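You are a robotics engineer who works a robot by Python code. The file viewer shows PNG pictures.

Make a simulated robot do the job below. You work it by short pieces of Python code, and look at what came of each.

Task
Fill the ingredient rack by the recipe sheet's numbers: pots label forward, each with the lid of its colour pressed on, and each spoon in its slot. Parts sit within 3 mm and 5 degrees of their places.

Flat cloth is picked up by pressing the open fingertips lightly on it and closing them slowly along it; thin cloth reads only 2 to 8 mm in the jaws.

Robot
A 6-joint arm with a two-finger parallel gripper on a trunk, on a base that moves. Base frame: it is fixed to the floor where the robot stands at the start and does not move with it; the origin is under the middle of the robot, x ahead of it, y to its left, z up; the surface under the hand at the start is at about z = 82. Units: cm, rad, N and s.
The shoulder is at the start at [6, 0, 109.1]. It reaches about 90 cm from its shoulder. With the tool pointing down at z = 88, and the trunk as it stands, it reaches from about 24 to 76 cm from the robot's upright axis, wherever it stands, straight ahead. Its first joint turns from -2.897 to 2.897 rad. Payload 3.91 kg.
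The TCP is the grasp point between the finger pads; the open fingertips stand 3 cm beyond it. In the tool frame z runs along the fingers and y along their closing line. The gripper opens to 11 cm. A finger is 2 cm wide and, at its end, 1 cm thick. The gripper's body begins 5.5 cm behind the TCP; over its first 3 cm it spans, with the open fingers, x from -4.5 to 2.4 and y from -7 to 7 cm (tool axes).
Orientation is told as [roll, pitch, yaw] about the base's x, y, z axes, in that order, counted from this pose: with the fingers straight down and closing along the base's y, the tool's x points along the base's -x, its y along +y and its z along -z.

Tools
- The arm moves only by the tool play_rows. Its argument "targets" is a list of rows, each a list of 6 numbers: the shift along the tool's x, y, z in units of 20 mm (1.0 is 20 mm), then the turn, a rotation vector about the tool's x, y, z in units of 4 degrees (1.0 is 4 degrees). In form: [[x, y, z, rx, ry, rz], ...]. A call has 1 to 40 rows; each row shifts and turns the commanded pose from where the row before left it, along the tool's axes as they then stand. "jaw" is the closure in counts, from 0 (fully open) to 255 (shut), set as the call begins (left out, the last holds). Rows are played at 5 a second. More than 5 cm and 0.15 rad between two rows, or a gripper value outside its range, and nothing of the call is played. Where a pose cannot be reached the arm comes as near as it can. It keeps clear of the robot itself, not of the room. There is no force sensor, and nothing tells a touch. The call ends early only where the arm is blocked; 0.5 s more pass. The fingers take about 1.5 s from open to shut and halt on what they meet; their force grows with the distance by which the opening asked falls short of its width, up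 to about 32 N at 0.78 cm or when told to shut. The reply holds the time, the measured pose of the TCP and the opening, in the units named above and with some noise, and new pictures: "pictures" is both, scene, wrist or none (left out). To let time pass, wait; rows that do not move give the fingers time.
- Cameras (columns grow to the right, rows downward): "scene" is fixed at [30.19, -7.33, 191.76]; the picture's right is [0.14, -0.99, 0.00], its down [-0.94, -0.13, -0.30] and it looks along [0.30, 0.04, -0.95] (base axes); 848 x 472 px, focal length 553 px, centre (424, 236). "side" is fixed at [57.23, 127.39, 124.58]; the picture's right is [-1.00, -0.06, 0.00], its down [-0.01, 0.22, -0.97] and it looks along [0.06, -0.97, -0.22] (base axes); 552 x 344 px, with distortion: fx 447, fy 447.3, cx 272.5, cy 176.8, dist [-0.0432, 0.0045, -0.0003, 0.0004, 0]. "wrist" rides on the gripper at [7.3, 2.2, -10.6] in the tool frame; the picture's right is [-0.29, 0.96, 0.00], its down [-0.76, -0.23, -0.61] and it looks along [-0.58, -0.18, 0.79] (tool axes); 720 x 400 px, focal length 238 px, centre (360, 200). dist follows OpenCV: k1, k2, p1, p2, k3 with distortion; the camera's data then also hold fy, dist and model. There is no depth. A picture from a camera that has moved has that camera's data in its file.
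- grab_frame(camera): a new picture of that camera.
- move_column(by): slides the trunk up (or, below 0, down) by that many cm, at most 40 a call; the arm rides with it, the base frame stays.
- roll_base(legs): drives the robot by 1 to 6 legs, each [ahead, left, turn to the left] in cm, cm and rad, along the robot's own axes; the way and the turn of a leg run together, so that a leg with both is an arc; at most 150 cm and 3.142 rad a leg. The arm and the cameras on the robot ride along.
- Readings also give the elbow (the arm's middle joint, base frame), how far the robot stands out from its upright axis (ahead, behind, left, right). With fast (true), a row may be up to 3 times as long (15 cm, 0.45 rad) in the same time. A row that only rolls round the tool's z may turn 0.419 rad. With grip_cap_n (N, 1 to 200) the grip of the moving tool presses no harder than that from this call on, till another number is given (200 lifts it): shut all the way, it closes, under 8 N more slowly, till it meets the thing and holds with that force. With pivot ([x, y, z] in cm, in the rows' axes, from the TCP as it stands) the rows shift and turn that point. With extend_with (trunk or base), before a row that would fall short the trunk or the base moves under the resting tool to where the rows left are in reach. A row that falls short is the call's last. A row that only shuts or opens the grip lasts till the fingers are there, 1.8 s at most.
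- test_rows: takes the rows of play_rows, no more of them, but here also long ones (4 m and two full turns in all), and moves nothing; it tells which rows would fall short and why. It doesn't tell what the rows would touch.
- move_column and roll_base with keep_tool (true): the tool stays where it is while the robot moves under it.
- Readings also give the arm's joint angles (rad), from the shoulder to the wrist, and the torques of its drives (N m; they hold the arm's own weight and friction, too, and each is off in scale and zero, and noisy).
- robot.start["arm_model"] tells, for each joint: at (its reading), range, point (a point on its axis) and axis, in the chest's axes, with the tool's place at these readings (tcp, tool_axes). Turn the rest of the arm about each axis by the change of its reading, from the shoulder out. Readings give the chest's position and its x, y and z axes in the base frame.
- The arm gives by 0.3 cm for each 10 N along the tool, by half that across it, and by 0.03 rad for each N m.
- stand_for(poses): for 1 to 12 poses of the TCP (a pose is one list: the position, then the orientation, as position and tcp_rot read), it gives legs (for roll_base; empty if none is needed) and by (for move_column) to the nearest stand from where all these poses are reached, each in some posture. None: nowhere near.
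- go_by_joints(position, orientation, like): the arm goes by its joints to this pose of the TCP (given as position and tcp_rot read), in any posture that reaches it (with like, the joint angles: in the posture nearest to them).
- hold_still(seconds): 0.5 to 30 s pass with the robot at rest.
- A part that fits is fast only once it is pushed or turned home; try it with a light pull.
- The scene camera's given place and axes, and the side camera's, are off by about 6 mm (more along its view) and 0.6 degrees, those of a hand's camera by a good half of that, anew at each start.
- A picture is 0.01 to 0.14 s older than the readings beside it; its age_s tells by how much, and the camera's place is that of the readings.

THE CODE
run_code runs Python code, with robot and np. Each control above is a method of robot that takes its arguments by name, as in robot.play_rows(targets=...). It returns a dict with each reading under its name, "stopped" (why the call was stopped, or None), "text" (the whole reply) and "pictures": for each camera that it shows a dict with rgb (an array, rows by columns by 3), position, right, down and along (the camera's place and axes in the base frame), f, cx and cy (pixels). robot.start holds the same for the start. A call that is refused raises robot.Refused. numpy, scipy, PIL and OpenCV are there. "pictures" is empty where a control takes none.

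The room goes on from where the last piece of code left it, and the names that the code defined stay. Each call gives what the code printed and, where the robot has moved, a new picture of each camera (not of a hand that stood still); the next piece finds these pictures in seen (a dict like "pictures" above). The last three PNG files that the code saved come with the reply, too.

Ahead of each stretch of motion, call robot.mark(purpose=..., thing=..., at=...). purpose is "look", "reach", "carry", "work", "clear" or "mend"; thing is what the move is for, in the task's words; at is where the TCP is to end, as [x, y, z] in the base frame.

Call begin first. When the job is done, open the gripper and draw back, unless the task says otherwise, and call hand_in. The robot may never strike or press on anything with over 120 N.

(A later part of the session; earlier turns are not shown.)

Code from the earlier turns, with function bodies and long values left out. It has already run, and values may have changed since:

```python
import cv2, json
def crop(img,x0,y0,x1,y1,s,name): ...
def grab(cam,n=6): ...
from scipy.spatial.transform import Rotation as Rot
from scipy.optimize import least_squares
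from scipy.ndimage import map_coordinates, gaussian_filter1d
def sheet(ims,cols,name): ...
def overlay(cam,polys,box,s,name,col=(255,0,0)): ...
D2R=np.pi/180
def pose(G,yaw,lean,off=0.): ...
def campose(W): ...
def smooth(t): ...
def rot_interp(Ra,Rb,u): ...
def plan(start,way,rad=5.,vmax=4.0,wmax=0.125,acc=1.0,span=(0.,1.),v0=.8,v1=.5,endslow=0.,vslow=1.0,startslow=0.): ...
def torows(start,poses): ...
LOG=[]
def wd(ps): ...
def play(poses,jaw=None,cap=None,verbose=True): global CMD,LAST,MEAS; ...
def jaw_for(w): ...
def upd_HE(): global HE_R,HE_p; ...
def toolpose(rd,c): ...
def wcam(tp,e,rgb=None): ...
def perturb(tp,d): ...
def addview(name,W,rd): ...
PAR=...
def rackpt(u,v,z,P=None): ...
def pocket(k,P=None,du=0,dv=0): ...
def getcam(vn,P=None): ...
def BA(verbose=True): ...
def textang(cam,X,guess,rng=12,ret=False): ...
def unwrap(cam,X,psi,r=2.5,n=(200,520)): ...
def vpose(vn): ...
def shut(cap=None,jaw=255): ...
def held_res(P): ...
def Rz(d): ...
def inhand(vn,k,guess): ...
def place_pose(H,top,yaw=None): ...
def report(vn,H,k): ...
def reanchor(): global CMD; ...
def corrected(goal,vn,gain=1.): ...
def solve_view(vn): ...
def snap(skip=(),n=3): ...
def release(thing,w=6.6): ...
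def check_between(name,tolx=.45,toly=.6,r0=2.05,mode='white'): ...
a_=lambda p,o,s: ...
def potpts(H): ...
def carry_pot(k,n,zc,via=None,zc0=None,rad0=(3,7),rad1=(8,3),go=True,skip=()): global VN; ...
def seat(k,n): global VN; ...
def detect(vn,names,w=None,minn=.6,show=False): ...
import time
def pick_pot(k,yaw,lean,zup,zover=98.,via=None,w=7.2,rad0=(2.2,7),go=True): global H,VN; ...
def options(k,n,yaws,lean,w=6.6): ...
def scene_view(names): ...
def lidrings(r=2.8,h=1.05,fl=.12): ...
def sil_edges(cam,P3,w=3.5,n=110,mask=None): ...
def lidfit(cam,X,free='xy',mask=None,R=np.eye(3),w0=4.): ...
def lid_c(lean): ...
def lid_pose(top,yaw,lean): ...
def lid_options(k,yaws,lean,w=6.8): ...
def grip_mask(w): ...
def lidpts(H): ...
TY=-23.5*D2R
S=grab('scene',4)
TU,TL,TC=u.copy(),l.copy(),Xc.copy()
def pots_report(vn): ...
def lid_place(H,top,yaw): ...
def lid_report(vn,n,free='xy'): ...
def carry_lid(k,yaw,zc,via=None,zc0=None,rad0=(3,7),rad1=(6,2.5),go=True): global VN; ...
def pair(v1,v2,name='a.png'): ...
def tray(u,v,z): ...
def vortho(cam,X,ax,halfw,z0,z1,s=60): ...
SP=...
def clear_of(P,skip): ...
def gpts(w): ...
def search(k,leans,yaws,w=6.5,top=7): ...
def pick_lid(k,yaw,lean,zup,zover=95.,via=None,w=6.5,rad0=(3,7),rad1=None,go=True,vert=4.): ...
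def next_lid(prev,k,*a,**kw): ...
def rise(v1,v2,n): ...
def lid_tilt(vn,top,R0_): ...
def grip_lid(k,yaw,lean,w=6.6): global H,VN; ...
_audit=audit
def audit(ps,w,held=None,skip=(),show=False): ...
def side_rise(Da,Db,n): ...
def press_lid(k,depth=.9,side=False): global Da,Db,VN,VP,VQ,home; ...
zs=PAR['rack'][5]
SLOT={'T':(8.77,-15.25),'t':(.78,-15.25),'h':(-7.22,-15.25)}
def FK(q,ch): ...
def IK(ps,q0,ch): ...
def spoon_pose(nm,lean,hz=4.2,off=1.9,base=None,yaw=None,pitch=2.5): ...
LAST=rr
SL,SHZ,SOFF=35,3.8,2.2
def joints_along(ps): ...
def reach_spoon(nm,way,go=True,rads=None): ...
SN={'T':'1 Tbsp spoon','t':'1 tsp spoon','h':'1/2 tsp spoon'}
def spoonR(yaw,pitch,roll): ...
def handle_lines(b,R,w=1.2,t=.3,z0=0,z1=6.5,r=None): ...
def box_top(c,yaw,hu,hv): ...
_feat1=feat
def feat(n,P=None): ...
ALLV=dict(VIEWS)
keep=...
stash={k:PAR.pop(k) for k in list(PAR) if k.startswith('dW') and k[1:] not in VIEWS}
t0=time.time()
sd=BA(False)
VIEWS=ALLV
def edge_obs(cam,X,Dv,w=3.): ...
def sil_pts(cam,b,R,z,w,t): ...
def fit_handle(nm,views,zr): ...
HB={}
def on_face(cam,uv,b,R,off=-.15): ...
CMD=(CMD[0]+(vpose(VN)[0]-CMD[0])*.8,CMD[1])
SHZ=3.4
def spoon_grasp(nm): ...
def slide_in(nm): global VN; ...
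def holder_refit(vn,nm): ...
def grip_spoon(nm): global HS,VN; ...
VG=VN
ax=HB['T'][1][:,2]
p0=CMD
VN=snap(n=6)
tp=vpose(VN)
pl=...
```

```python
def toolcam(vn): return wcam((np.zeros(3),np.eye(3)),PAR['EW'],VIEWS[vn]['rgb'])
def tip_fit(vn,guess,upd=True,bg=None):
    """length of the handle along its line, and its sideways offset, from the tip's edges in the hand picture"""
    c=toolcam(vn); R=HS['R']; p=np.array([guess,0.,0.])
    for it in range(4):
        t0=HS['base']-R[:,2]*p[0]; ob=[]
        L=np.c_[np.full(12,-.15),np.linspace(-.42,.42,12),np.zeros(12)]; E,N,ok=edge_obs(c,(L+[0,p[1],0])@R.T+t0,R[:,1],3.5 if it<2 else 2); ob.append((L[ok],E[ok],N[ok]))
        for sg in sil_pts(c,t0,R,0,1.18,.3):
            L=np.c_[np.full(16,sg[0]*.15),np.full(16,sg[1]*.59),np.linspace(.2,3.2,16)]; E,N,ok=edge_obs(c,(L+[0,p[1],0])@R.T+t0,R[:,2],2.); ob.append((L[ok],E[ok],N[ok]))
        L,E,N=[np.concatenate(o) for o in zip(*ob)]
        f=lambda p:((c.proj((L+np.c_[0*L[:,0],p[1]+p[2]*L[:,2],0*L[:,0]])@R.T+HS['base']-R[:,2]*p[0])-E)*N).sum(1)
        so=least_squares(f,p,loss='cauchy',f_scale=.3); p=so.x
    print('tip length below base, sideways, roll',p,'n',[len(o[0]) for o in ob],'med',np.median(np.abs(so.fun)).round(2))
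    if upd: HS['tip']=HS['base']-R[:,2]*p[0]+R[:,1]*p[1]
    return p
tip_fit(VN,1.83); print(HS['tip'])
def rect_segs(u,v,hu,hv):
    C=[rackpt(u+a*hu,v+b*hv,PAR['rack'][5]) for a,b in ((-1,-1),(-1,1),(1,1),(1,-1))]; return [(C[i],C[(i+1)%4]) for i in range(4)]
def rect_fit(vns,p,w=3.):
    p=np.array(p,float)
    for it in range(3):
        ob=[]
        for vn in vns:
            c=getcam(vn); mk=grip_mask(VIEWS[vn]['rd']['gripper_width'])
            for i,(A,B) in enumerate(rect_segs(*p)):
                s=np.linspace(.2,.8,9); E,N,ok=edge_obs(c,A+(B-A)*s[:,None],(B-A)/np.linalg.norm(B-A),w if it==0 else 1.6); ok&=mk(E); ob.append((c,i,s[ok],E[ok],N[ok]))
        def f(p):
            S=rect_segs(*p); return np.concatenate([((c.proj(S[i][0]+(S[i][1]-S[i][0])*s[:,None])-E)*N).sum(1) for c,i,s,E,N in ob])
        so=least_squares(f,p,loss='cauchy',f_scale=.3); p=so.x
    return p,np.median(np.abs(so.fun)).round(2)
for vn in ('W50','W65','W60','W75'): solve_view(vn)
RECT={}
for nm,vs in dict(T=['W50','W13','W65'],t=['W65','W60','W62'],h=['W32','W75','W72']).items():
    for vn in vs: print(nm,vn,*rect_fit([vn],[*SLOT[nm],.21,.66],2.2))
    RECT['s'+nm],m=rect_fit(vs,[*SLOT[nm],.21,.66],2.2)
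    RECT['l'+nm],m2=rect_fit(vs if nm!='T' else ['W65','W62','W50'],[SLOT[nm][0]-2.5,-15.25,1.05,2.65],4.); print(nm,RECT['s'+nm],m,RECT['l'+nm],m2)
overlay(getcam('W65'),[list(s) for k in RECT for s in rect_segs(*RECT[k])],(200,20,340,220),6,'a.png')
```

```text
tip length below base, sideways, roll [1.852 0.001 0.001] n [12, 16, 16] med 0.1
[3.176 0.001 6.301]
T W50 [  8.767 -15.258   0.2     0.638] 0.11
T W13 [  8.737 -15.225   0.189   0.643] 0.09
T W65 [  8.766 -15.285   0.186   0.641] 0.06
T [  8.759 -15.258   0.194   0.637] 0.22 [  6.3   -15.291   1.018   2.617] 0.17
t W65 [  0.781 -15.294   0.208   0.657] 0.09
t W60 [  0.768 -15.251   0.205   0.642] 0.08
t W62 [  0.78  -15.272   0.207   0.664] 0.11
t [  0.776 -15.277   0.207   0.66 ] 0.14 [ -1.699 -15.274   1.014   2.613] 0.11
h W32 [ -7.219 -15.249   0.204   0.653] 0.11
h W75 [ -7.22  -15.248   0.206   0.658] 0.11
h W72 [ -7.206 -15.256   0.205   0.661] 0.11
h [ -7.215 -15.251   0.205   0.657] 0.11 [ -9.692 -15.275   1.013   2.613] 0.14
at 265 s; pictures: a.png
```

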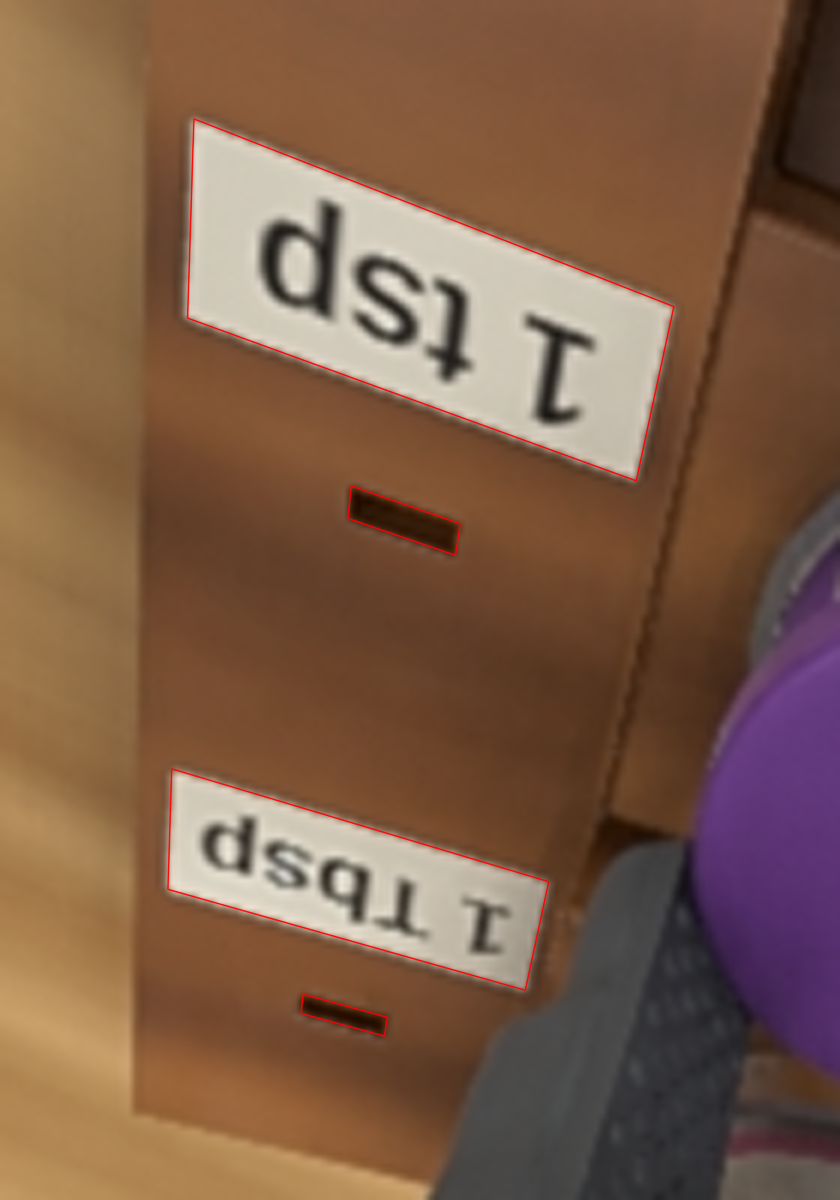

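```python
zs=PAR['rack'][5]; RY=PAR['rack'][2]
for nm,u_ in dict(T=8.773,t=.778,h=-7.217).items():
    SLOT[nm]=(u_,-15.265); RECT['s'+nm]=np.array([u_,-15.265,.206,.658]); RECT['l'+nm]=np.array([u_-2.475,-15.275,1.015,2.614])
RU=np.array([np.cos(RY),np.sin(RY),0]); RV=np.array([-np.sin(RY),np.cos(RY),0])
def slot_pose(nm,h):
    R=Rz(RY/D2R)@HS['R'].T; return rackpt(*SLOT[nm],zs+h)-R@HS['tip'],R
def spoonpts(r):
    P=[[sx*.15,sy*.6,z] for sx in(-1,1) for sy in(-1,1) for z in (0,2,4)]
    P+=[[-.15+r*np.cos(a)*np.cos(e),r*np.sin(a)*np.cos(e),8+r+r*np.sin(e)] for a in np.linspace(-1.57,1.57,5) for e in np.linspace(-1.4,1.4,5)]
    return np.array(P)@HS['R'].T+HS['tip']
def rack_refit(vn,nm,tip=True):
    v=VIEWS[vn]; gm=grip_mask(LAST['gripper_width']); ct=toolcam(vn)
    hm=np.zeros((400,720),np.uint8)
    if tip: cv2.fillConvexPoly(hm,cv2.convexHull(ct.proj(spoonpts(1)[:12]).round().astype(np.int32)),1); hm=cv2.dilate(hm,np.ones((5,5),np.uint8))
    mask=lambda uv:gm(uv)&(hm[np.clip(uv[:,1].astype(int),0,399),np.clip(uv[:,0].astype(int),0,719)]==0)
    segs=[s for k in RECT for s in rect_segs(*RECT[k])]
    ns=list(v['obs']); F=np.array([feat(n) for n in ns]).reshape(-1,3); U=np.array([v['obs'][n][0] for n in ns]).reshape(-1,2)
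    for it in range(4):
        c=getcam(vn); ob=[]
        for A,B in segs:
            if (A-c.p)@c.R[2]<3: continue
            L=np.linalg.norm(B-A); X=A+(B-A)*np.linspace(.2,.8,int(3+2*L))[:,None]; E,N,ok=edge_obs(c,X,(B-A)/L,(3. if it==0 else 1.6) if L>1.5 else 1.6); ok&=mask(E+N*1.5)&mask(E-N*1.5)
            if L>1.5 or it>0: ob.append((X[ok],E[ok],N[ok]))
        X,E,N=[np.concatenate(o) for o in zip(*ob)]
        def f(d):
            c=wcam(perturb(v['tp'],d),PAR['EW']); return np.r_[((c.proj(X)-E)*N).sum(1)/.4,((c.proj(F)-U)/.25).ravel(),d/np.array([.05]*3+[.001]*3)]
        so=least_squares(f,PAR['d'+vn],loss='soft_l1',f_scale=.8,x_scale=[.05]*3+[.001]*3); PAR['d'+vn]=so.x
    tp=vpose(vn); e=tp[0]+tp[1]@HS['tip']-rackpt(*SLOT[nm],zs); e=np.array([e@RU,e@RV,e[2]])
    print('edges',len(X),'med',np.median(np.abs(so.fun[:len(X)]*.4)).round(2),'d',so.x[:3],'TIP-SLOT (u,v,z)',e,'tilt',(Rot.from_matrix(Rz(-RY/D2R)@tp[1]@HS['R']).as_rotvec()/D2R).round(2),'true-cmd',(tp[0]-CMD[0]).round(2),'torq',LAST['joint torques']); return e
def show_slot(vn,nm,name='a.png'):
    tp=vpose(vn); pl=handle_lines(tp[0]+tp[1]@HS['tip'],tp[1]@HS['R'],z1=3)+[list(s) for k in RECT for s in rect_segs(*RECT[k])]
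    sheet([overlay(getcam(vn),[],(315,55,385,135),11,None),overlay(getcam(vn),pl,(315,55,385,135),11,None)],2,name)
def carry_spoon(nm,ztip,via=None,h=.6,go=True,rad0=(4,7),z0=None,straight0=0):
    global VN
    s=SP.pop(nm,None) or GONE[nm]; GONE[nm]=s
    hov=slot_pose(nm,h); dz=hov[0][2]-zs-h
    first=CMD[0]+HB[nm][1][:,2]*((z0 or ztip)+dz-CMD[0][2])
    ps=plan(CMD,[first]+[[v[0],v[1],v[2]+dz] for v in (via or [])]+[[*hov[0][:2],ztip+dz],hov],rad=[rad0]+[7]*len(via or [])+[(6,ztip-zs-h-4.5)],span=('cm',5,4),endslow=1.5,vslow=.9,startslow=straight0)
    m=audit(ps,1.2,spoonpts(s['r']),skip=['holder'] if straight0 else [],show=not go); joints_along(ps); t=robot.test_rows(targets=torows(CMD,ps))['text']
    if not go: print(t); return
    assert m>-.05 and t.startswith('every')
    robot.mark(purpose="carry",thing=SN[nm],at=slot_pose(nm,-2)[0].round(1).tolist())
    play(ps); VN=snap(n=6); return rack_refit(VN,nm)
GONE={}
VERB=True; carry_spoon('T',98.2,go=False); VERB=False
```

```text
0 [57.5 23.2 94.7] 1.1 sph need 0.03
1 [57.6 23.1 96.6] 1.24 sph need 0.05
2 [57.7 23.1 99.5] 2.07 sph need 0.07
3 [ 57.8  22.5 103.1] 2.26 sph need 0.37
4 [ 57.8  19.2 104.9] 3.58 sph need 1.98
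5 [ 57.6  15.4 105.1] 4.73 spt need 2.3
6 [ 57.4  11.5 105.1] 5.01 spt need 2.31
7 [ 57.3   7.7 105.1] 6.44 spt need 2.31
8 [ 57.1   3.8 105.1] 6.34 rp1 need 2.31
9 [ 56.9  -0.  105.1] 3.57 rp1 need 2.31
10 [ 56.7  -3.9 105.1] 3.11 rp1 need 2.31
11 [ 56.6  -7.7 105.1] 3.12 rp1 need 2.31
12 [ 56.4 -11.6 105.1] 3.12 rp2 need 2.31
13 [ 56.2 -15.4 105.1] 3.13 rp2 need 2.31
14 [ 56.1 -19.3 105.1] 3.13 rp2 need 2.31
15 [ 55.9 -23.1 105.1] 3.12 rp3 need 2.31
16 [ 55.7 -26.6 103.8] 2.48 rp3 need 2.07
17 [ 55.7 -28.1 101.1] 2.72 rp3 need 1.24
18 [ 55.6 -28.4  98.7] 3.0 rp3 need 0.75
19 [ 55.6 -28.4  96.8] 2.21 rp3 need 0.45
20 [ 55.6 -28.4  95.6] 1.98 rp3 need 0.27
21 [ 55.6 -28.4  94.7] 1.25 rack need 0.16
22 [ 55.6 -28.4  94.1] 0.6 rack need 0.1
audit 23 rows, worst margin (np.float64(0.40945320128475915), 'rp3', 16, np.float64(2.48))
joint min [-0.01 -0.06  0.56 -0.38  0.7  -1.15] max [1.15 0.88 1.91 0.59 1.4  0.65] max step [0.14 0.11 0.18 0.11 0.09 0.19]
every row is in reach
at 265 s; pictures: scene, wrist, side
```

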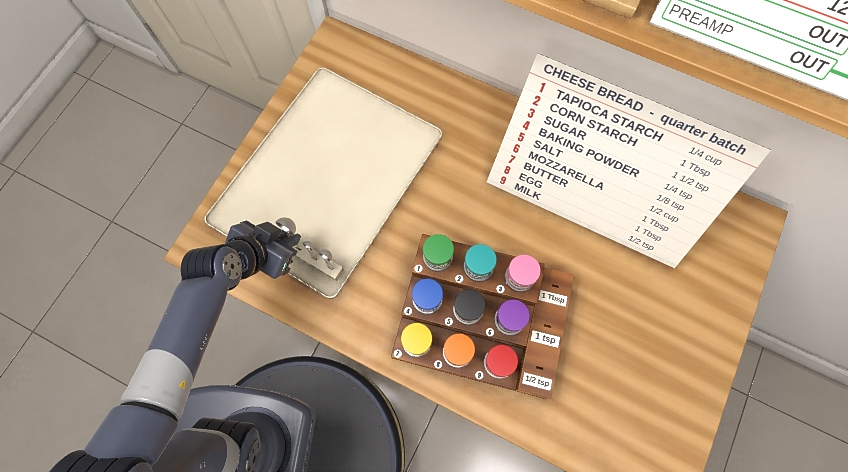

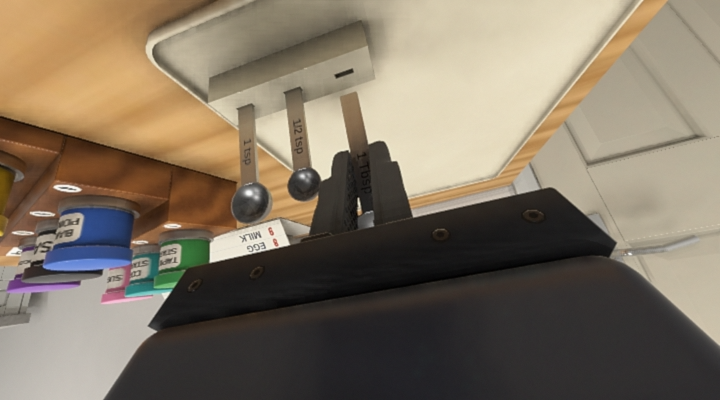

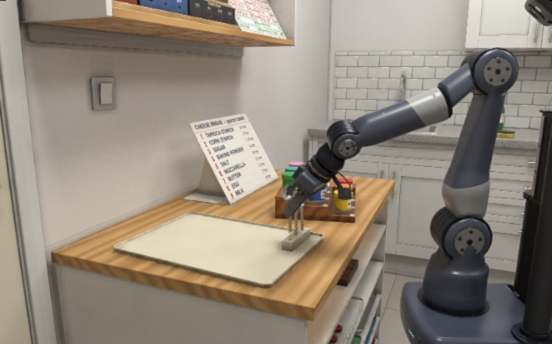

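```python
import inspect
e=carry_spoon('T',98.2); show_slot(VN,'T')
```

```text
audit 23 rows, worst margin (np.float64(0.40945320128475915), 'rp3', 16, np.float64(2.48))
joint min [-0.01 -0.06  0.56 -0.38  0.7  -1.15] max [1.15 0.88 1.91 0.59 1.4  0.65] max step [0.14 0.11 0.18 0.11 0.09 0.19]
t 271.0 rows 23 stop None cmd [ 55.649 -28.42   94.082] meas-cmd [ 0.188 -0.046  0.037] rot(deg) [ 0.05  0.05 -0.16] read-meas [-0.077  0.046  0.031] w 1.1 chest [12.82, 27.37, 89.13]
W86 features [] rms None d [0. 0. 0.]
edges 56 med 0.15 d [-0.081  0.046 -0.063] TIP-SLOT (u,v,z) [0.054 0.034 0.587] tilt [ 0.05  0.09 -0.15] true-cmd [ 0.07  0.02 -0.01] torq [-1.31, -23.38, 0.75, -8.31, 0.74, -0.23, -0.12]
at 271 s; pictures: scene, wrist, side, a.png
```

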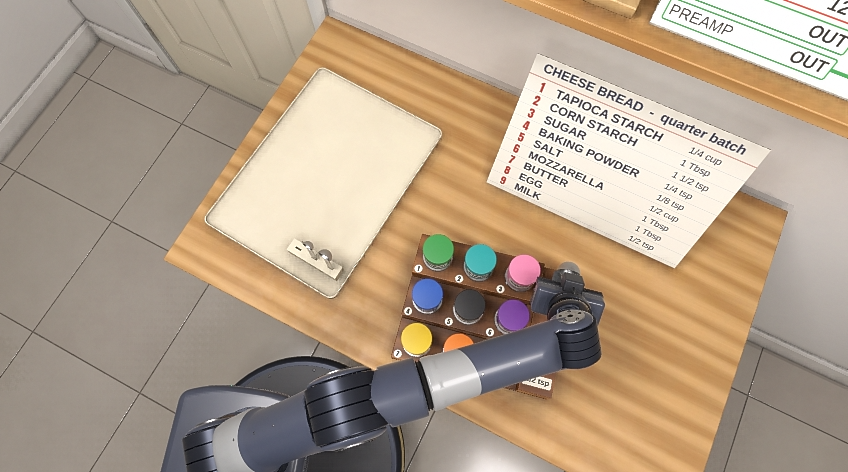

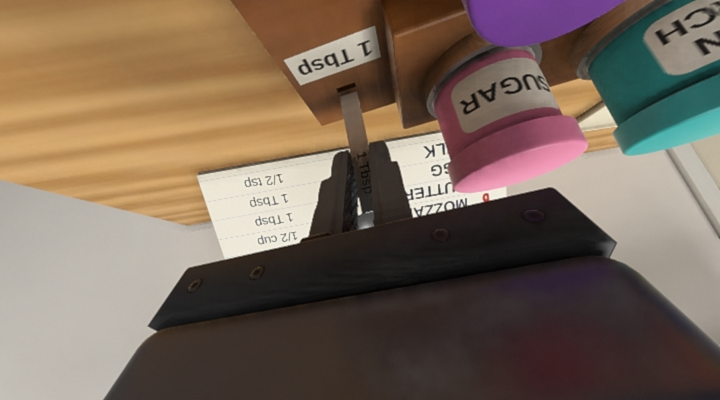

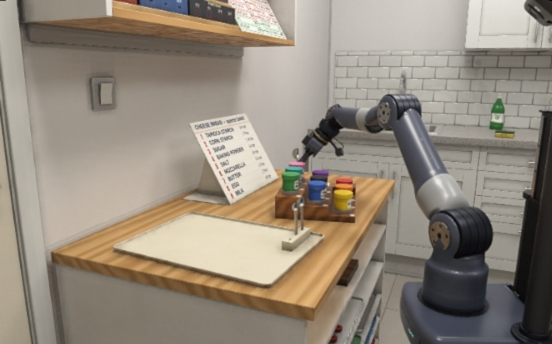

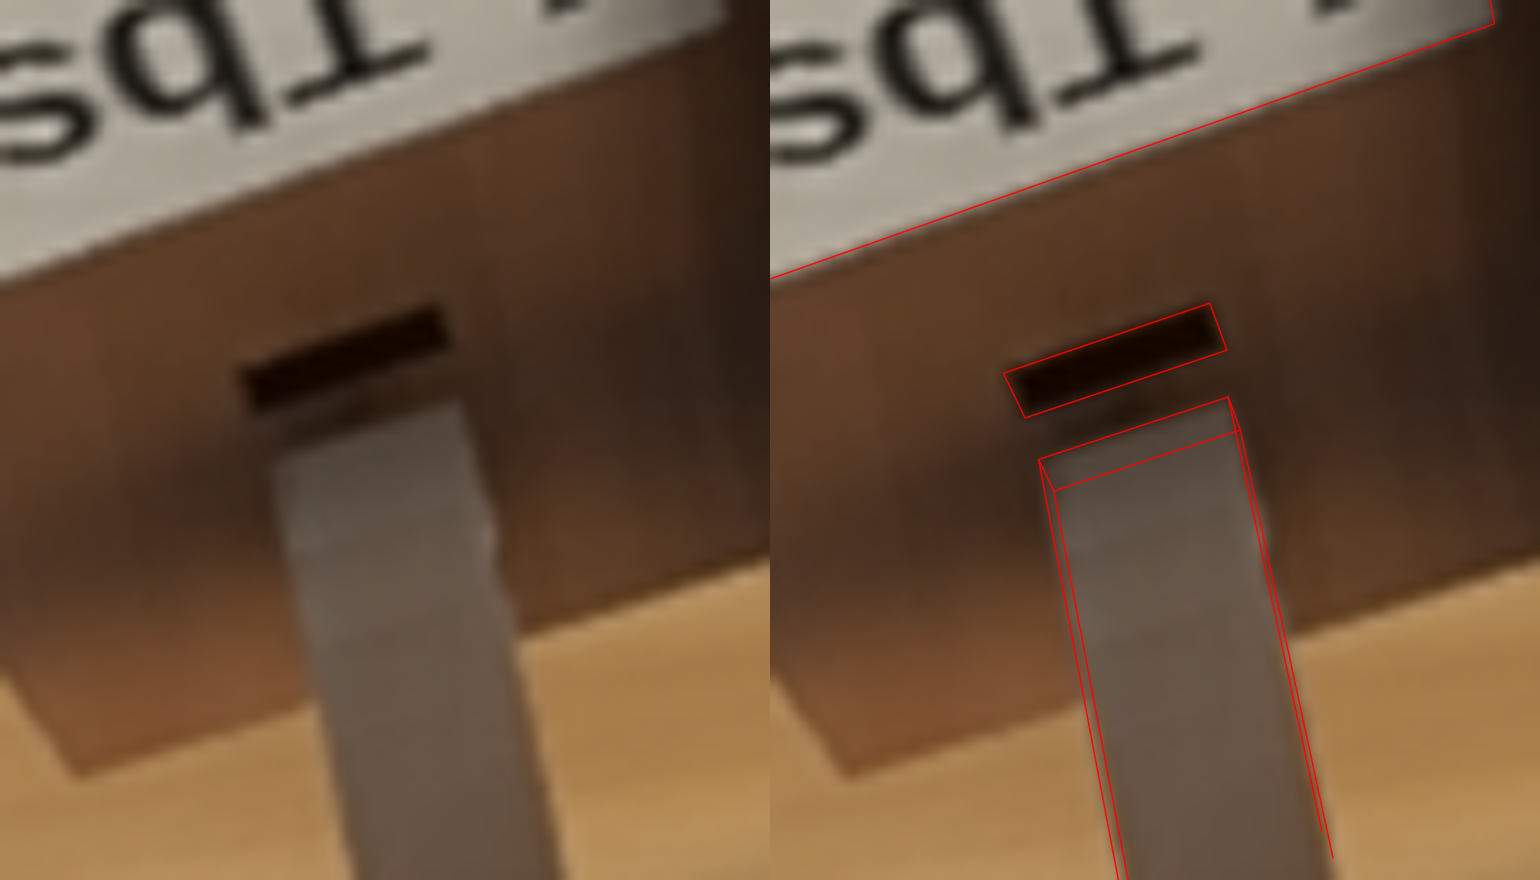

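```python
def lower_to(nm,h,gain=.65,n=2):
    global VN
    g=corrected(slot_pose(nm,h),VN,gain); p0=CMD[0]; d=g[0]-p0
    ps=[(p0+np.r_[d[:2]*min(1,1.6*a),d[2]*a],g[1]) for a in np.linspace(0,1,n+1)[1:]]
    play(ps); LOG[-1]['free']=h>0; VN=snap(n=6); return rack_refit(VN,nm)
e=lower_to('T',.12,.7); show_slot(VN,'T')
```

```text
t 271.9 rows 2 stop None cmd [ 55.601 -28.437  93.61 ] meas-cmd [ 0.005 -0.03  -0.052] rot(deg) [ 0.11  0.26 -0.28] read-meas [ 0.084 -0.102  0.132] w 1.1 chest [12.82, 27.37, 89.13]
W87 features [] rms None d [0. 0. 0.]
edges 40 med 0.12 d [ 0.037  0.079 -0.024] TIP-SLOT (u,v,z) [ 0.018 -0.012  0.114] tilt [ 0.05  0.16 -0.16] true-cmd [ 0.08 -0.   -0.01] torq [-1.59, -23.78, 0.74, -8.19, 0.8, -0.29, -0.16]
at 272 s; pictures: scene, wrist, side, a.png
```

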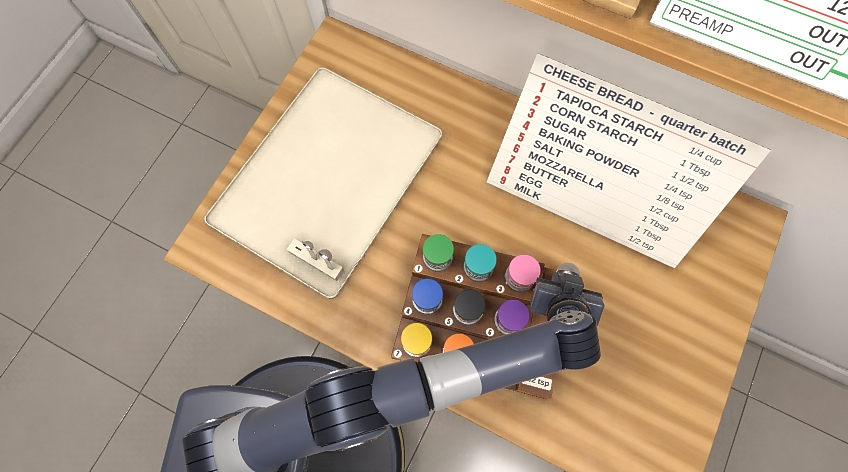

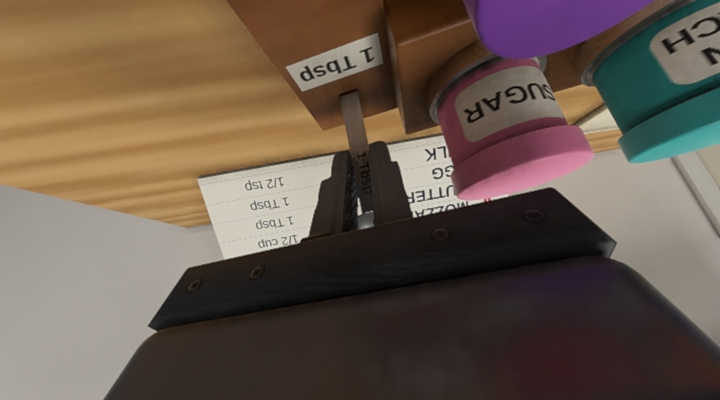

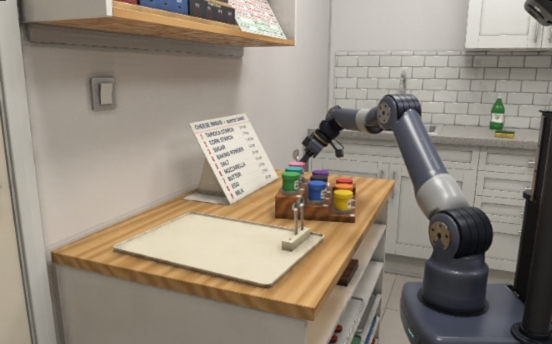

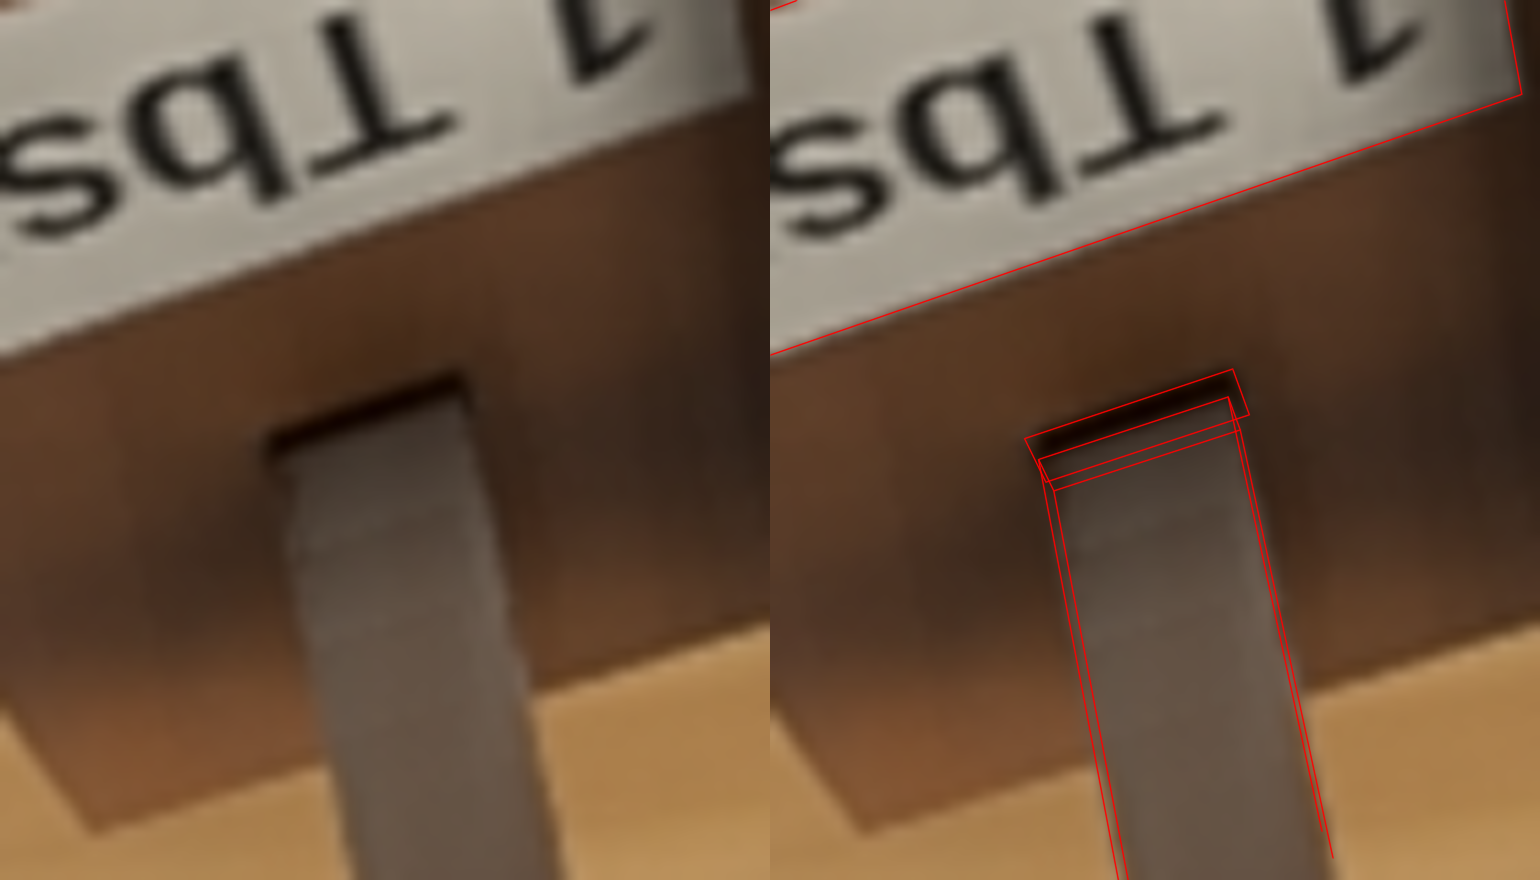

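```python
e=lower_to('T',-.35,1.,n=1); show_slot(VN,'T')
```

```text
t 272.6 rows 1 stop None cmd [ 55.565 -28.418  93.142] meas-cmd [ 0.051  0.036 -0.167] rot(deg) [ 0.43 -0.22  0.13] read-meas [-0.017 -0.038  0.085] w 1.1 chest [12.82, 27.37, 89.13]
W88 features [] rms None d [0. 0. 0.]
edges 40 med 0.13 d [ 0.041 -0.021  0.05 ] TIP-SLOT (u,v,z) [ 0.045  0.043 -0.407] tilt [ 0.29 -0.37  0.4 ] true-cmd [ 0.08 -0.   -0.07] torq [-0.98, -23.8, 0.82, -8.39, 0.82, -0.24, -0.11]
at 273 s; pictures: scene, wrist, side, a.png
```

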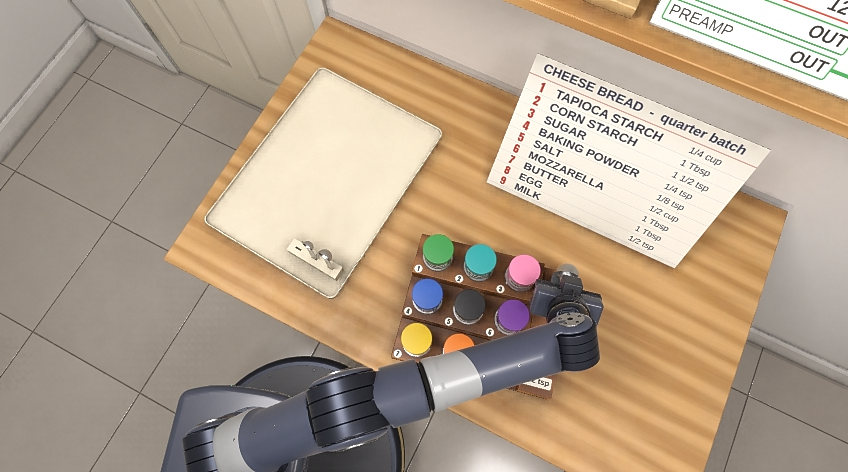

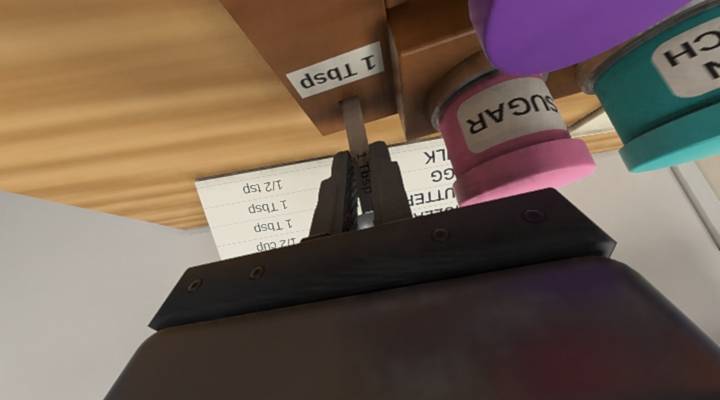

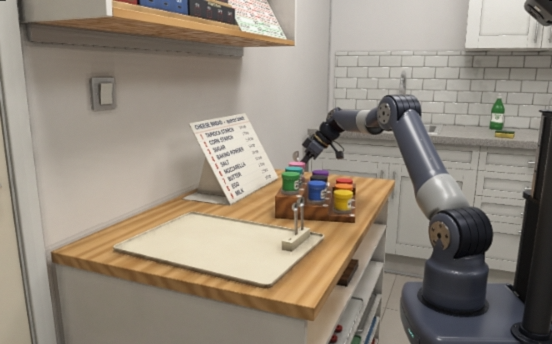

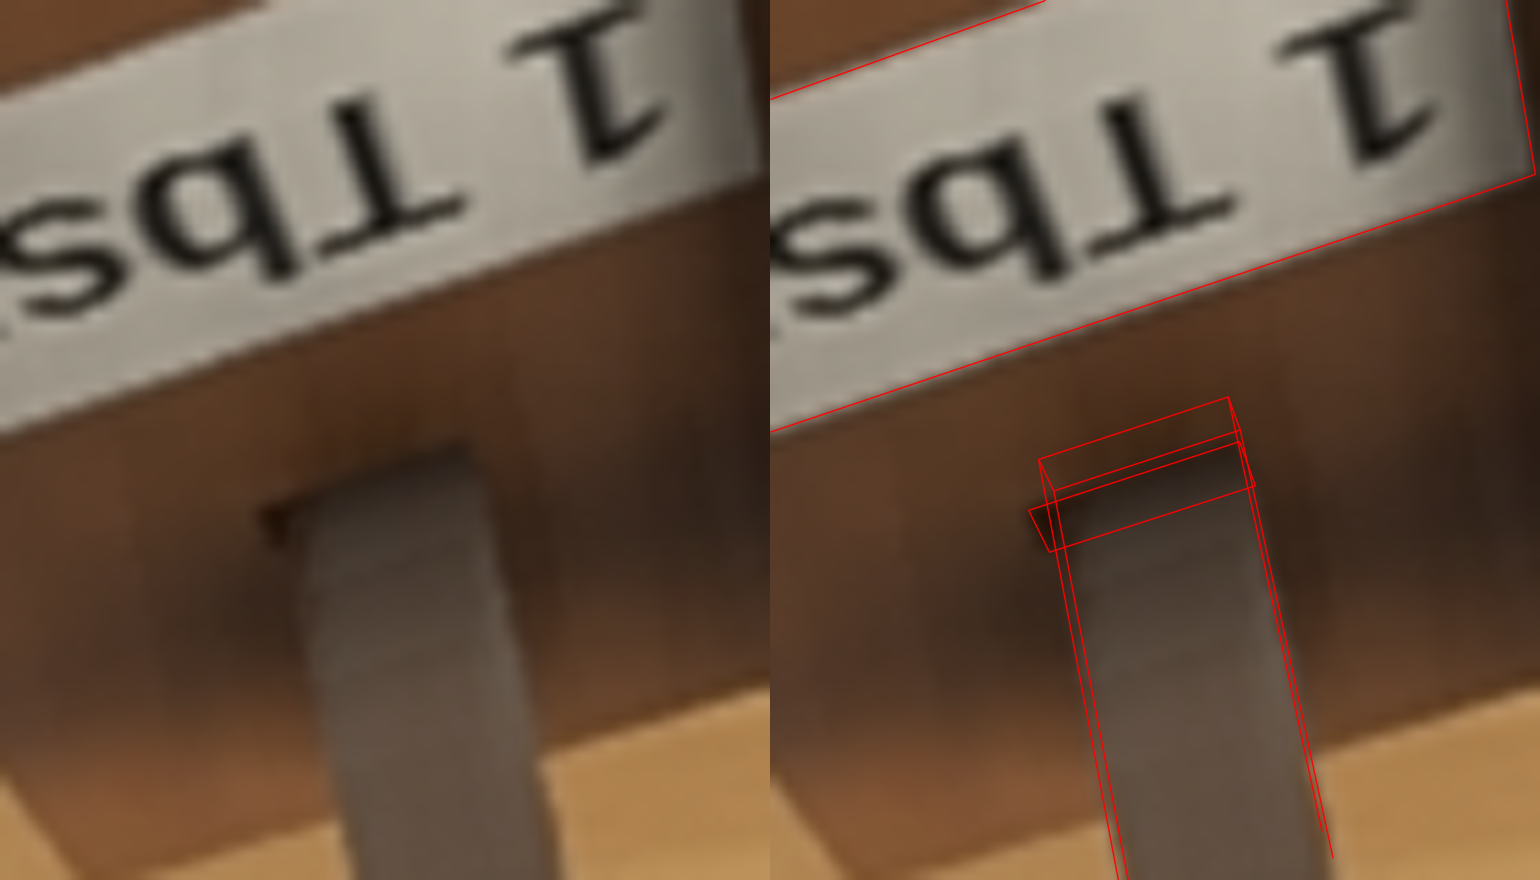

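```python
VERB=False
print([round(float(audit([slot_pose('T',h)],1.2)),2) for h in (-1.8,-2.4,-3.0)])
e=lower_to('T',-1.8,.8,n=3); show_slot(VN,'T')
```

```text
audit 1 rows, worst margin (np.float64(1.4762873947141806), 'rp3', 0, np.float64(1.53))
audit 1 rows, worst margin (np.float64(1.0273428411916514), 'rp3', 0, np.float64(1.08))
audit 1 rows, worst margin (np.float64(0.4767753953521055), 'rp3', 0, np.float64(0.53))
[1.48, 1.03, 0.48]
t 273.7 rows 3 stop None cmd [ 55.582 -28.417  91.742] meas-cmd [-0.051 -0.063 -0.078] rot(deg) [-0.05 -0.14 -0.04] read-meas [ 0.029  0.021 -0.025] w 1.1 chest [12.82, 27.37, 89.13]
W89 features [] rms None d [0. 0. 0.]
edges 34 med 0.1 d [ 0.074  0.06  -0.08 ] TIP-SLOT (u,v,z) [-0.032 -0.034 -1.911] tilt [-0.32  0.02 -0.12] true-cmd [ 0.04  0.01 -0.17] torq [-1.56, -23.16, 0.78, -8.75, 0.76, -0.11, -0.11]
at 274 s; pictures: scene, wrist, side, a.png
```

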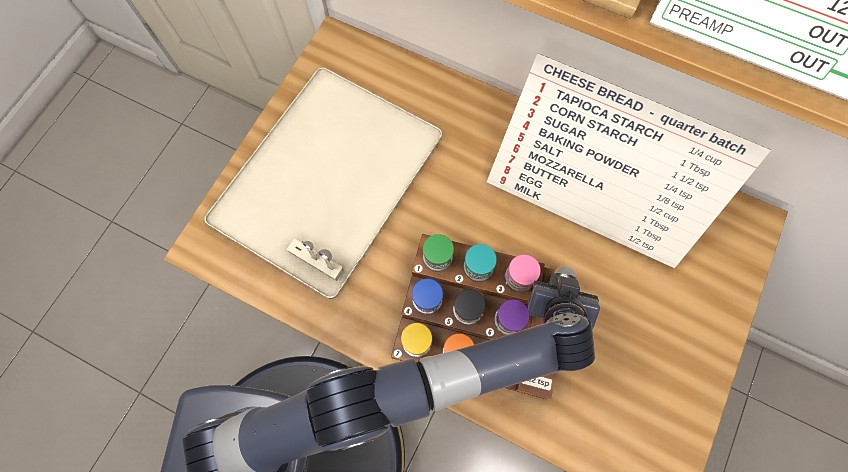

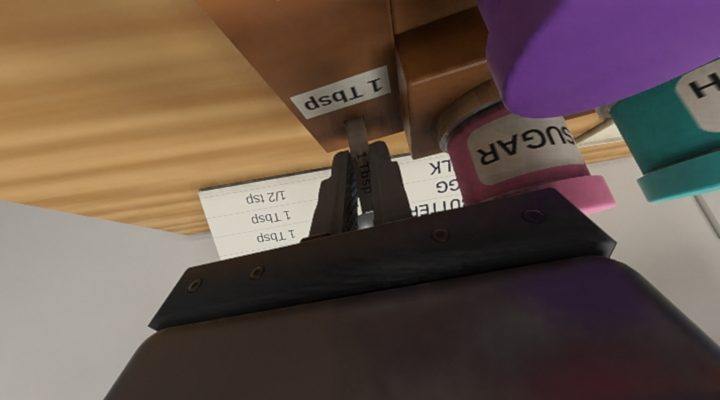

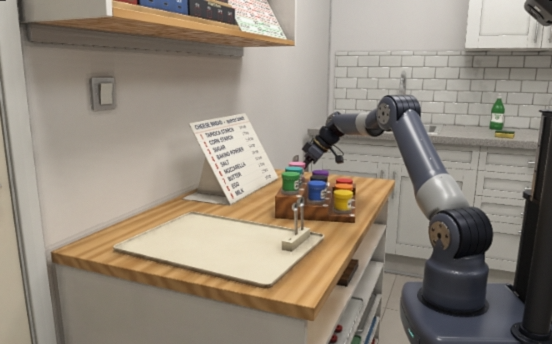

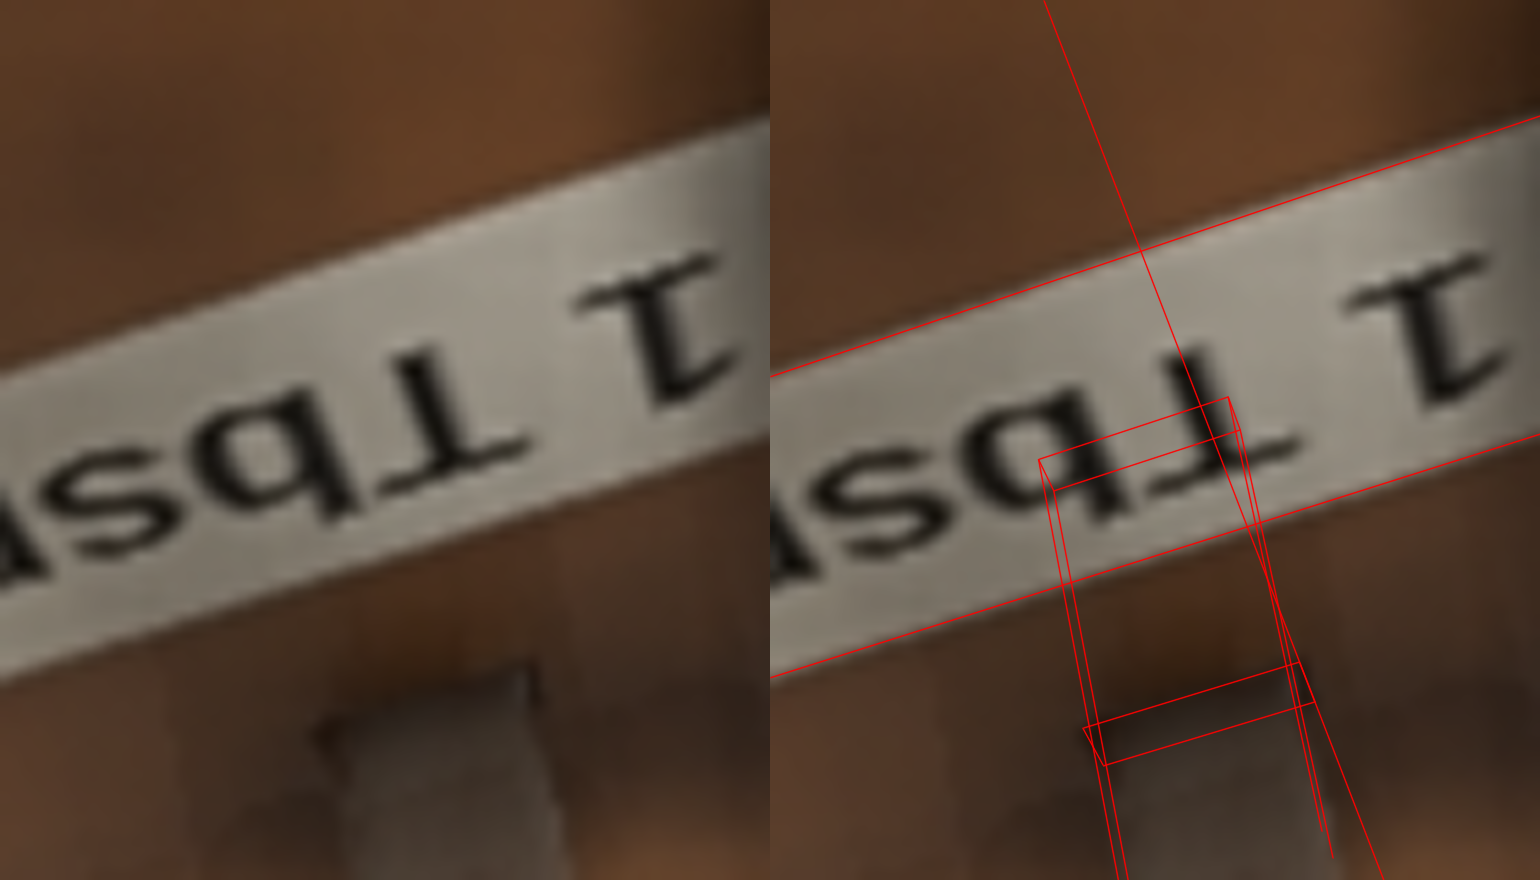

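```python
def down(nm,dz,du=0,dv=0):
    global VN
    play([(CMD[0]+[0,0,-dz]+RU*du+RV*dv,CMD[1])]); LOG[-1]['free']=False; VN=snap(n=5); return rack_refit(VN,nm)
e=down('T',.7,.01,.01)
```

```text
t 274.4 rows 1 stop None cmd [ 55.593 -28.409  91.042] meas-cmd [-0.148 -0.096 -0.079] rot(deg) [ 0.04 -0.12  0.05] read-meas [0.195 0.125 0.007] w 1.1 chest [12.82, 27.37, 89.13]
W90 features [] rms None d [0. 0. 0.]
edges 39 med 0.11 d [ 0.05   0.049 -0.054] TIP-SLOT (u,v,z) [-0.06  -0.015 -2.57 ] tilt [-0.27 -0.   -0.1 ] true-cmd [-0.    0.02 -0.13] torq [-1.63, -23.78, 0.68, -8.04, 0.69, -0.25, -0.09]
at 274 s; pictures: scene, wrist, side
```

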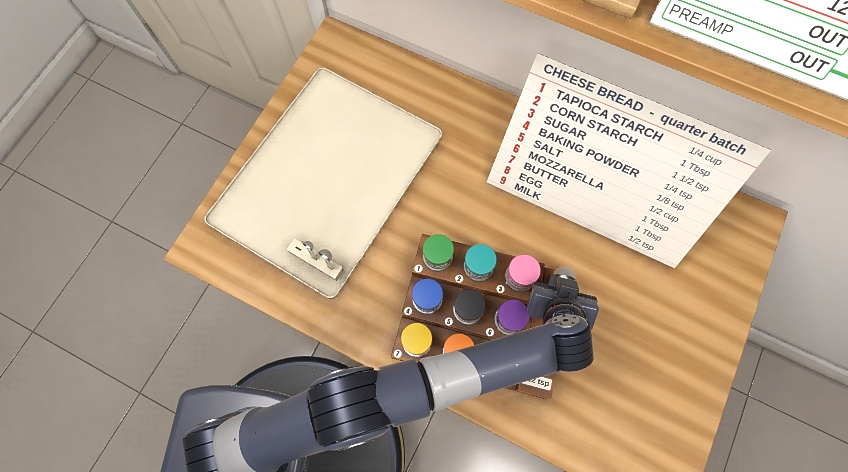

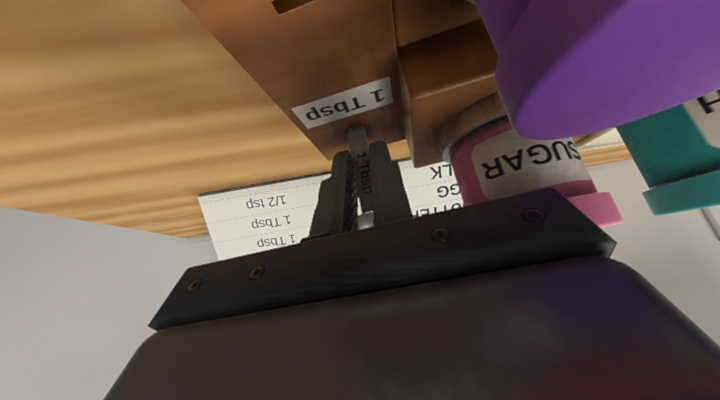

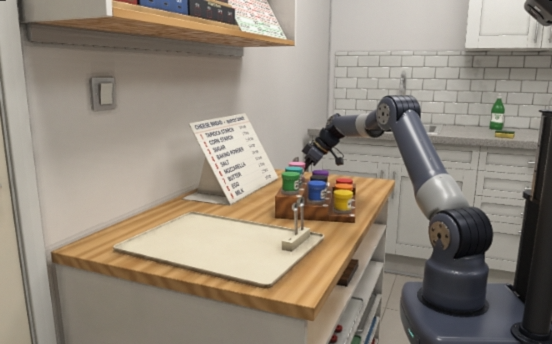

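```python
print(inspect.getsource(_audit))
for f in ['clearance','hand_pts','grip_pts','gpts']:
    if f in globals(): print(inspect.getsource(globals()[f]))
print([ (h,round(float(audit([slot_pose('T',h)],1.2)),2)) for h in (-2.6,-3.0,-3.3,-3.6)])
print(pocket(3),pocket(6),rackpt(*SLOT['T'],zs))
S=grab('side',8); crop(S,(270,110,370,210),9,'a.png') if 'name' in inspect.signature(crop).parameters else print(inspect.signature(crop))
```

```text
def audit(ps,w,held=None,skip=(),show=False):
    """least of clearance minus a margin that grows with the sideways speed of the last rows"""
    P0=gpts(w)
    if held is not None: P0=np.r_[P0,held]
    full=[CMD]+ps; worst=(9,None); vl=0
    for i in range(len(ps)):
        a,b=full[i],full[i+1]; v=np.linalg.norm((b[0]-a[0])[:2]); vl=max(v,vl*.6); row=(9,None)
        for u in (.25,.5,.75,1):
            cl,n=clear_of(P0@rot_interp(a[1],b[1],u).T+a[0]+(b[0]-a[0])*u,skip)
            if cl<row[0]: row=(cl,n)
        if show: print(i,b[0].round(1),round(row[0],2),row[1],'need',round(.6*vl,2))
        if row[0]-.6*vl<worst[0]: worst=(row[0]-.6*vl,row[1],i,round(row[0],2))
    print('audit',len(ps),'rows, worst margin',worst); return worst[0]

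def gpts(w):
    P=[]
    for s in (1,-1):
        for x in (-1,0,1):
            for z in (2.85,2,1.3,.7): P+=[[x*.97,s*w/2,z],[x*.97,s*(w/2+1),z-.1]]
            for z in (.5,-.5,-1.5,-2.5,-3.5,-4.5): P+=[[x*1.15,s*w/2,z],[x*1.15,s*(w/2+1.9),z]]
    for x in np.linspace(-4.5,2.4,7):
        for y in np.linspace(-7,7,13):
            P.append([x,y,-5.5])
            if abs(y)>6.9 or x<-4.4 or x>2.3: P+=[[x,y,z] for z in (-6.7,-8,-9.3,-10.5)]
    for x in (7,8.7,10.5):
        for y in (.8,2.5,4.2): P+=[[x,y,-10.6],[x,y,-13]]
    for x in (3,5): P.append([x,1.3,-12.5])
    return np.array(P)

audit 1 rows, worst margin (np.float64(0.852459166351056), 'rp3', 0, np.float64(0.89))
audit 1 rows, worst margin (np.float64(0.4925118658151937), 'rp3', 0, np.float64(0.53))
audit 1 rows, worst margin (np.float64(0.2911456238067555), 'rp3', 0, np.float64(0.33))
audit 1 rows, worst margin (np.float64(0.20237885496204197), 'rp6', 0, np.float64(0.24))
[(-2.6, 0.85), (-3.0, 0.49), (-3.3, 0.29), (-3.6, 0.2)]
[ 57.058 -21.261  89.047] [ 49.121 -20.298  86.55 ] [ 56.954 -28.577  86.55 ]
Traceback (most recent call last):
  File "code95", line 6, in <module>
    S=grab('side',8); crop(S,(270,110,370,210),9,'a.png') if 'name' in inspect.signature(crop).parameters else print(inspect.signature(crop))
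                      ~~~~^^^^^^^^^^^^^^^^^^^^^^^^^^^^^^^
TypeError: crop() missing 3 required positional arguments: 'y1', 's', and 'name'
at 274 s; pictures: none, as the robot has not moved
```

```python
e=down('T',.68,.02,0)
```

```text
t 274.9 rows 1 stop None cmd [ 55.613 -28.411  90.362] meas-cmd [-0.068  0.03   0.264] rot(deg) [-0.07 -0.34 -0.04] read-meas [ 0.176  0.051 -0.047] w 1.1 chest [12.79, 27.4, 89.14]
W91 features [] rms None d [0. 0. 0.]
edges 41 med 0.11 d [ 0.004  0.002 -0.06 ] TIP-SLOT (u,v,z) [ 0.008  0.009 -2.933] tilt [-0.44 -0.23 -0.12] true-cmd [0.02 0.06 0.18] torq [-0.8, -20.19, 0.8, -6.41, 0.33, -0.07, -0.18]
at 275 s; pictures: scene, wrist, side
```

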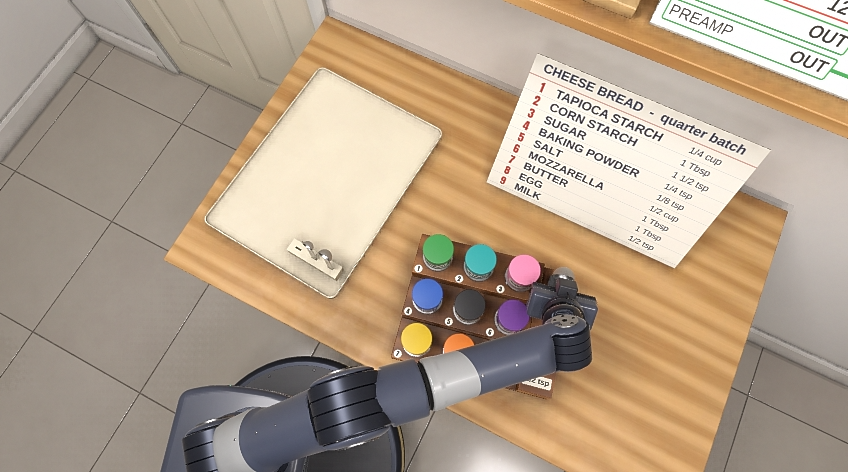

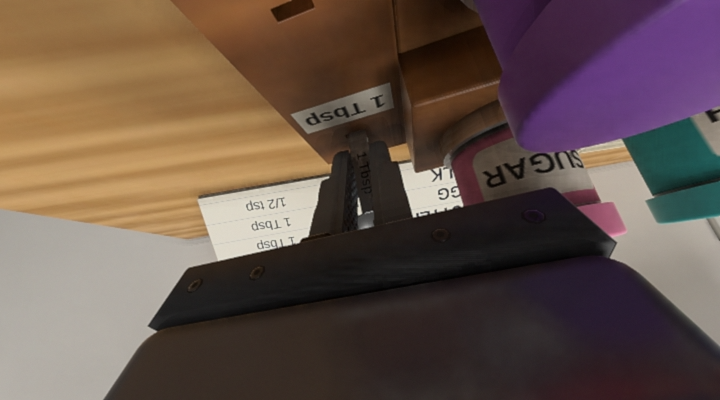

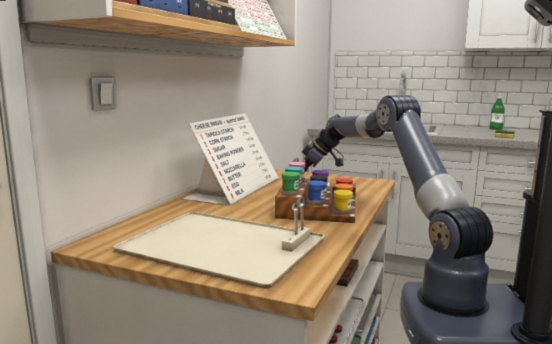

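```python
am=robot.start['arm_model']; print(am if len(str(am))<2500 else str(am)[:2500]); print(LAST['joint angles'])
r=robot.grab_frame(camera='wrist'); print([k for k in r]); print(r.get('joint torques'))
```

```text
{'at': [0.63216, 0.2906, 0.0, 1.38684, 0.0, 1.46398, -0.63251], 'range': [[-2.86234, 2.86234], [-1.46608, 2.05949], [0.0, 0.0], [0.03491, 2.6529], [-2.86234, 2.86234], [-2.00713, 2.00713], [-3.00197, 3.00197]], 'point': [[5.97, 0.0, -16.54], [5.96, 0.0, 0.02], [8.48, -1.85, 10.48], [12.05, -4.46, 35.75], [20.41, -10.59, 31.63], [38.74, -24.02, 29.2], [38.75, -24.02, 22.2]], 'axis': [[0.0004, 0.0, -1.0], [0.5909, 0.8067, 0.0002], [0.0, 0.0, 0.0], [0.5909, 0.8067, 0.0002], [0.8022, -0.5876, -0.1062], [0.5909, 0.8067, 0.0002], [0.0005, -0.0001, -1.0]], 'slides': [False, False, False, False, False, False, False], 'tcp': [38.75, -24.02, 8.7], 'tool_axes': [[-1.0, -0.0003, -0.0005], [-0.0003, 1.0, -0.0001], [0.0005, -0.0001, -1.0]]}
[1.15, 0.89, 0.0, 0.817, 0.611, 1.129, -1.21]
['stopped', 'text', 'taken', 'pictures']
None
at 275 s; pictures: none, as the robot has not moved
```

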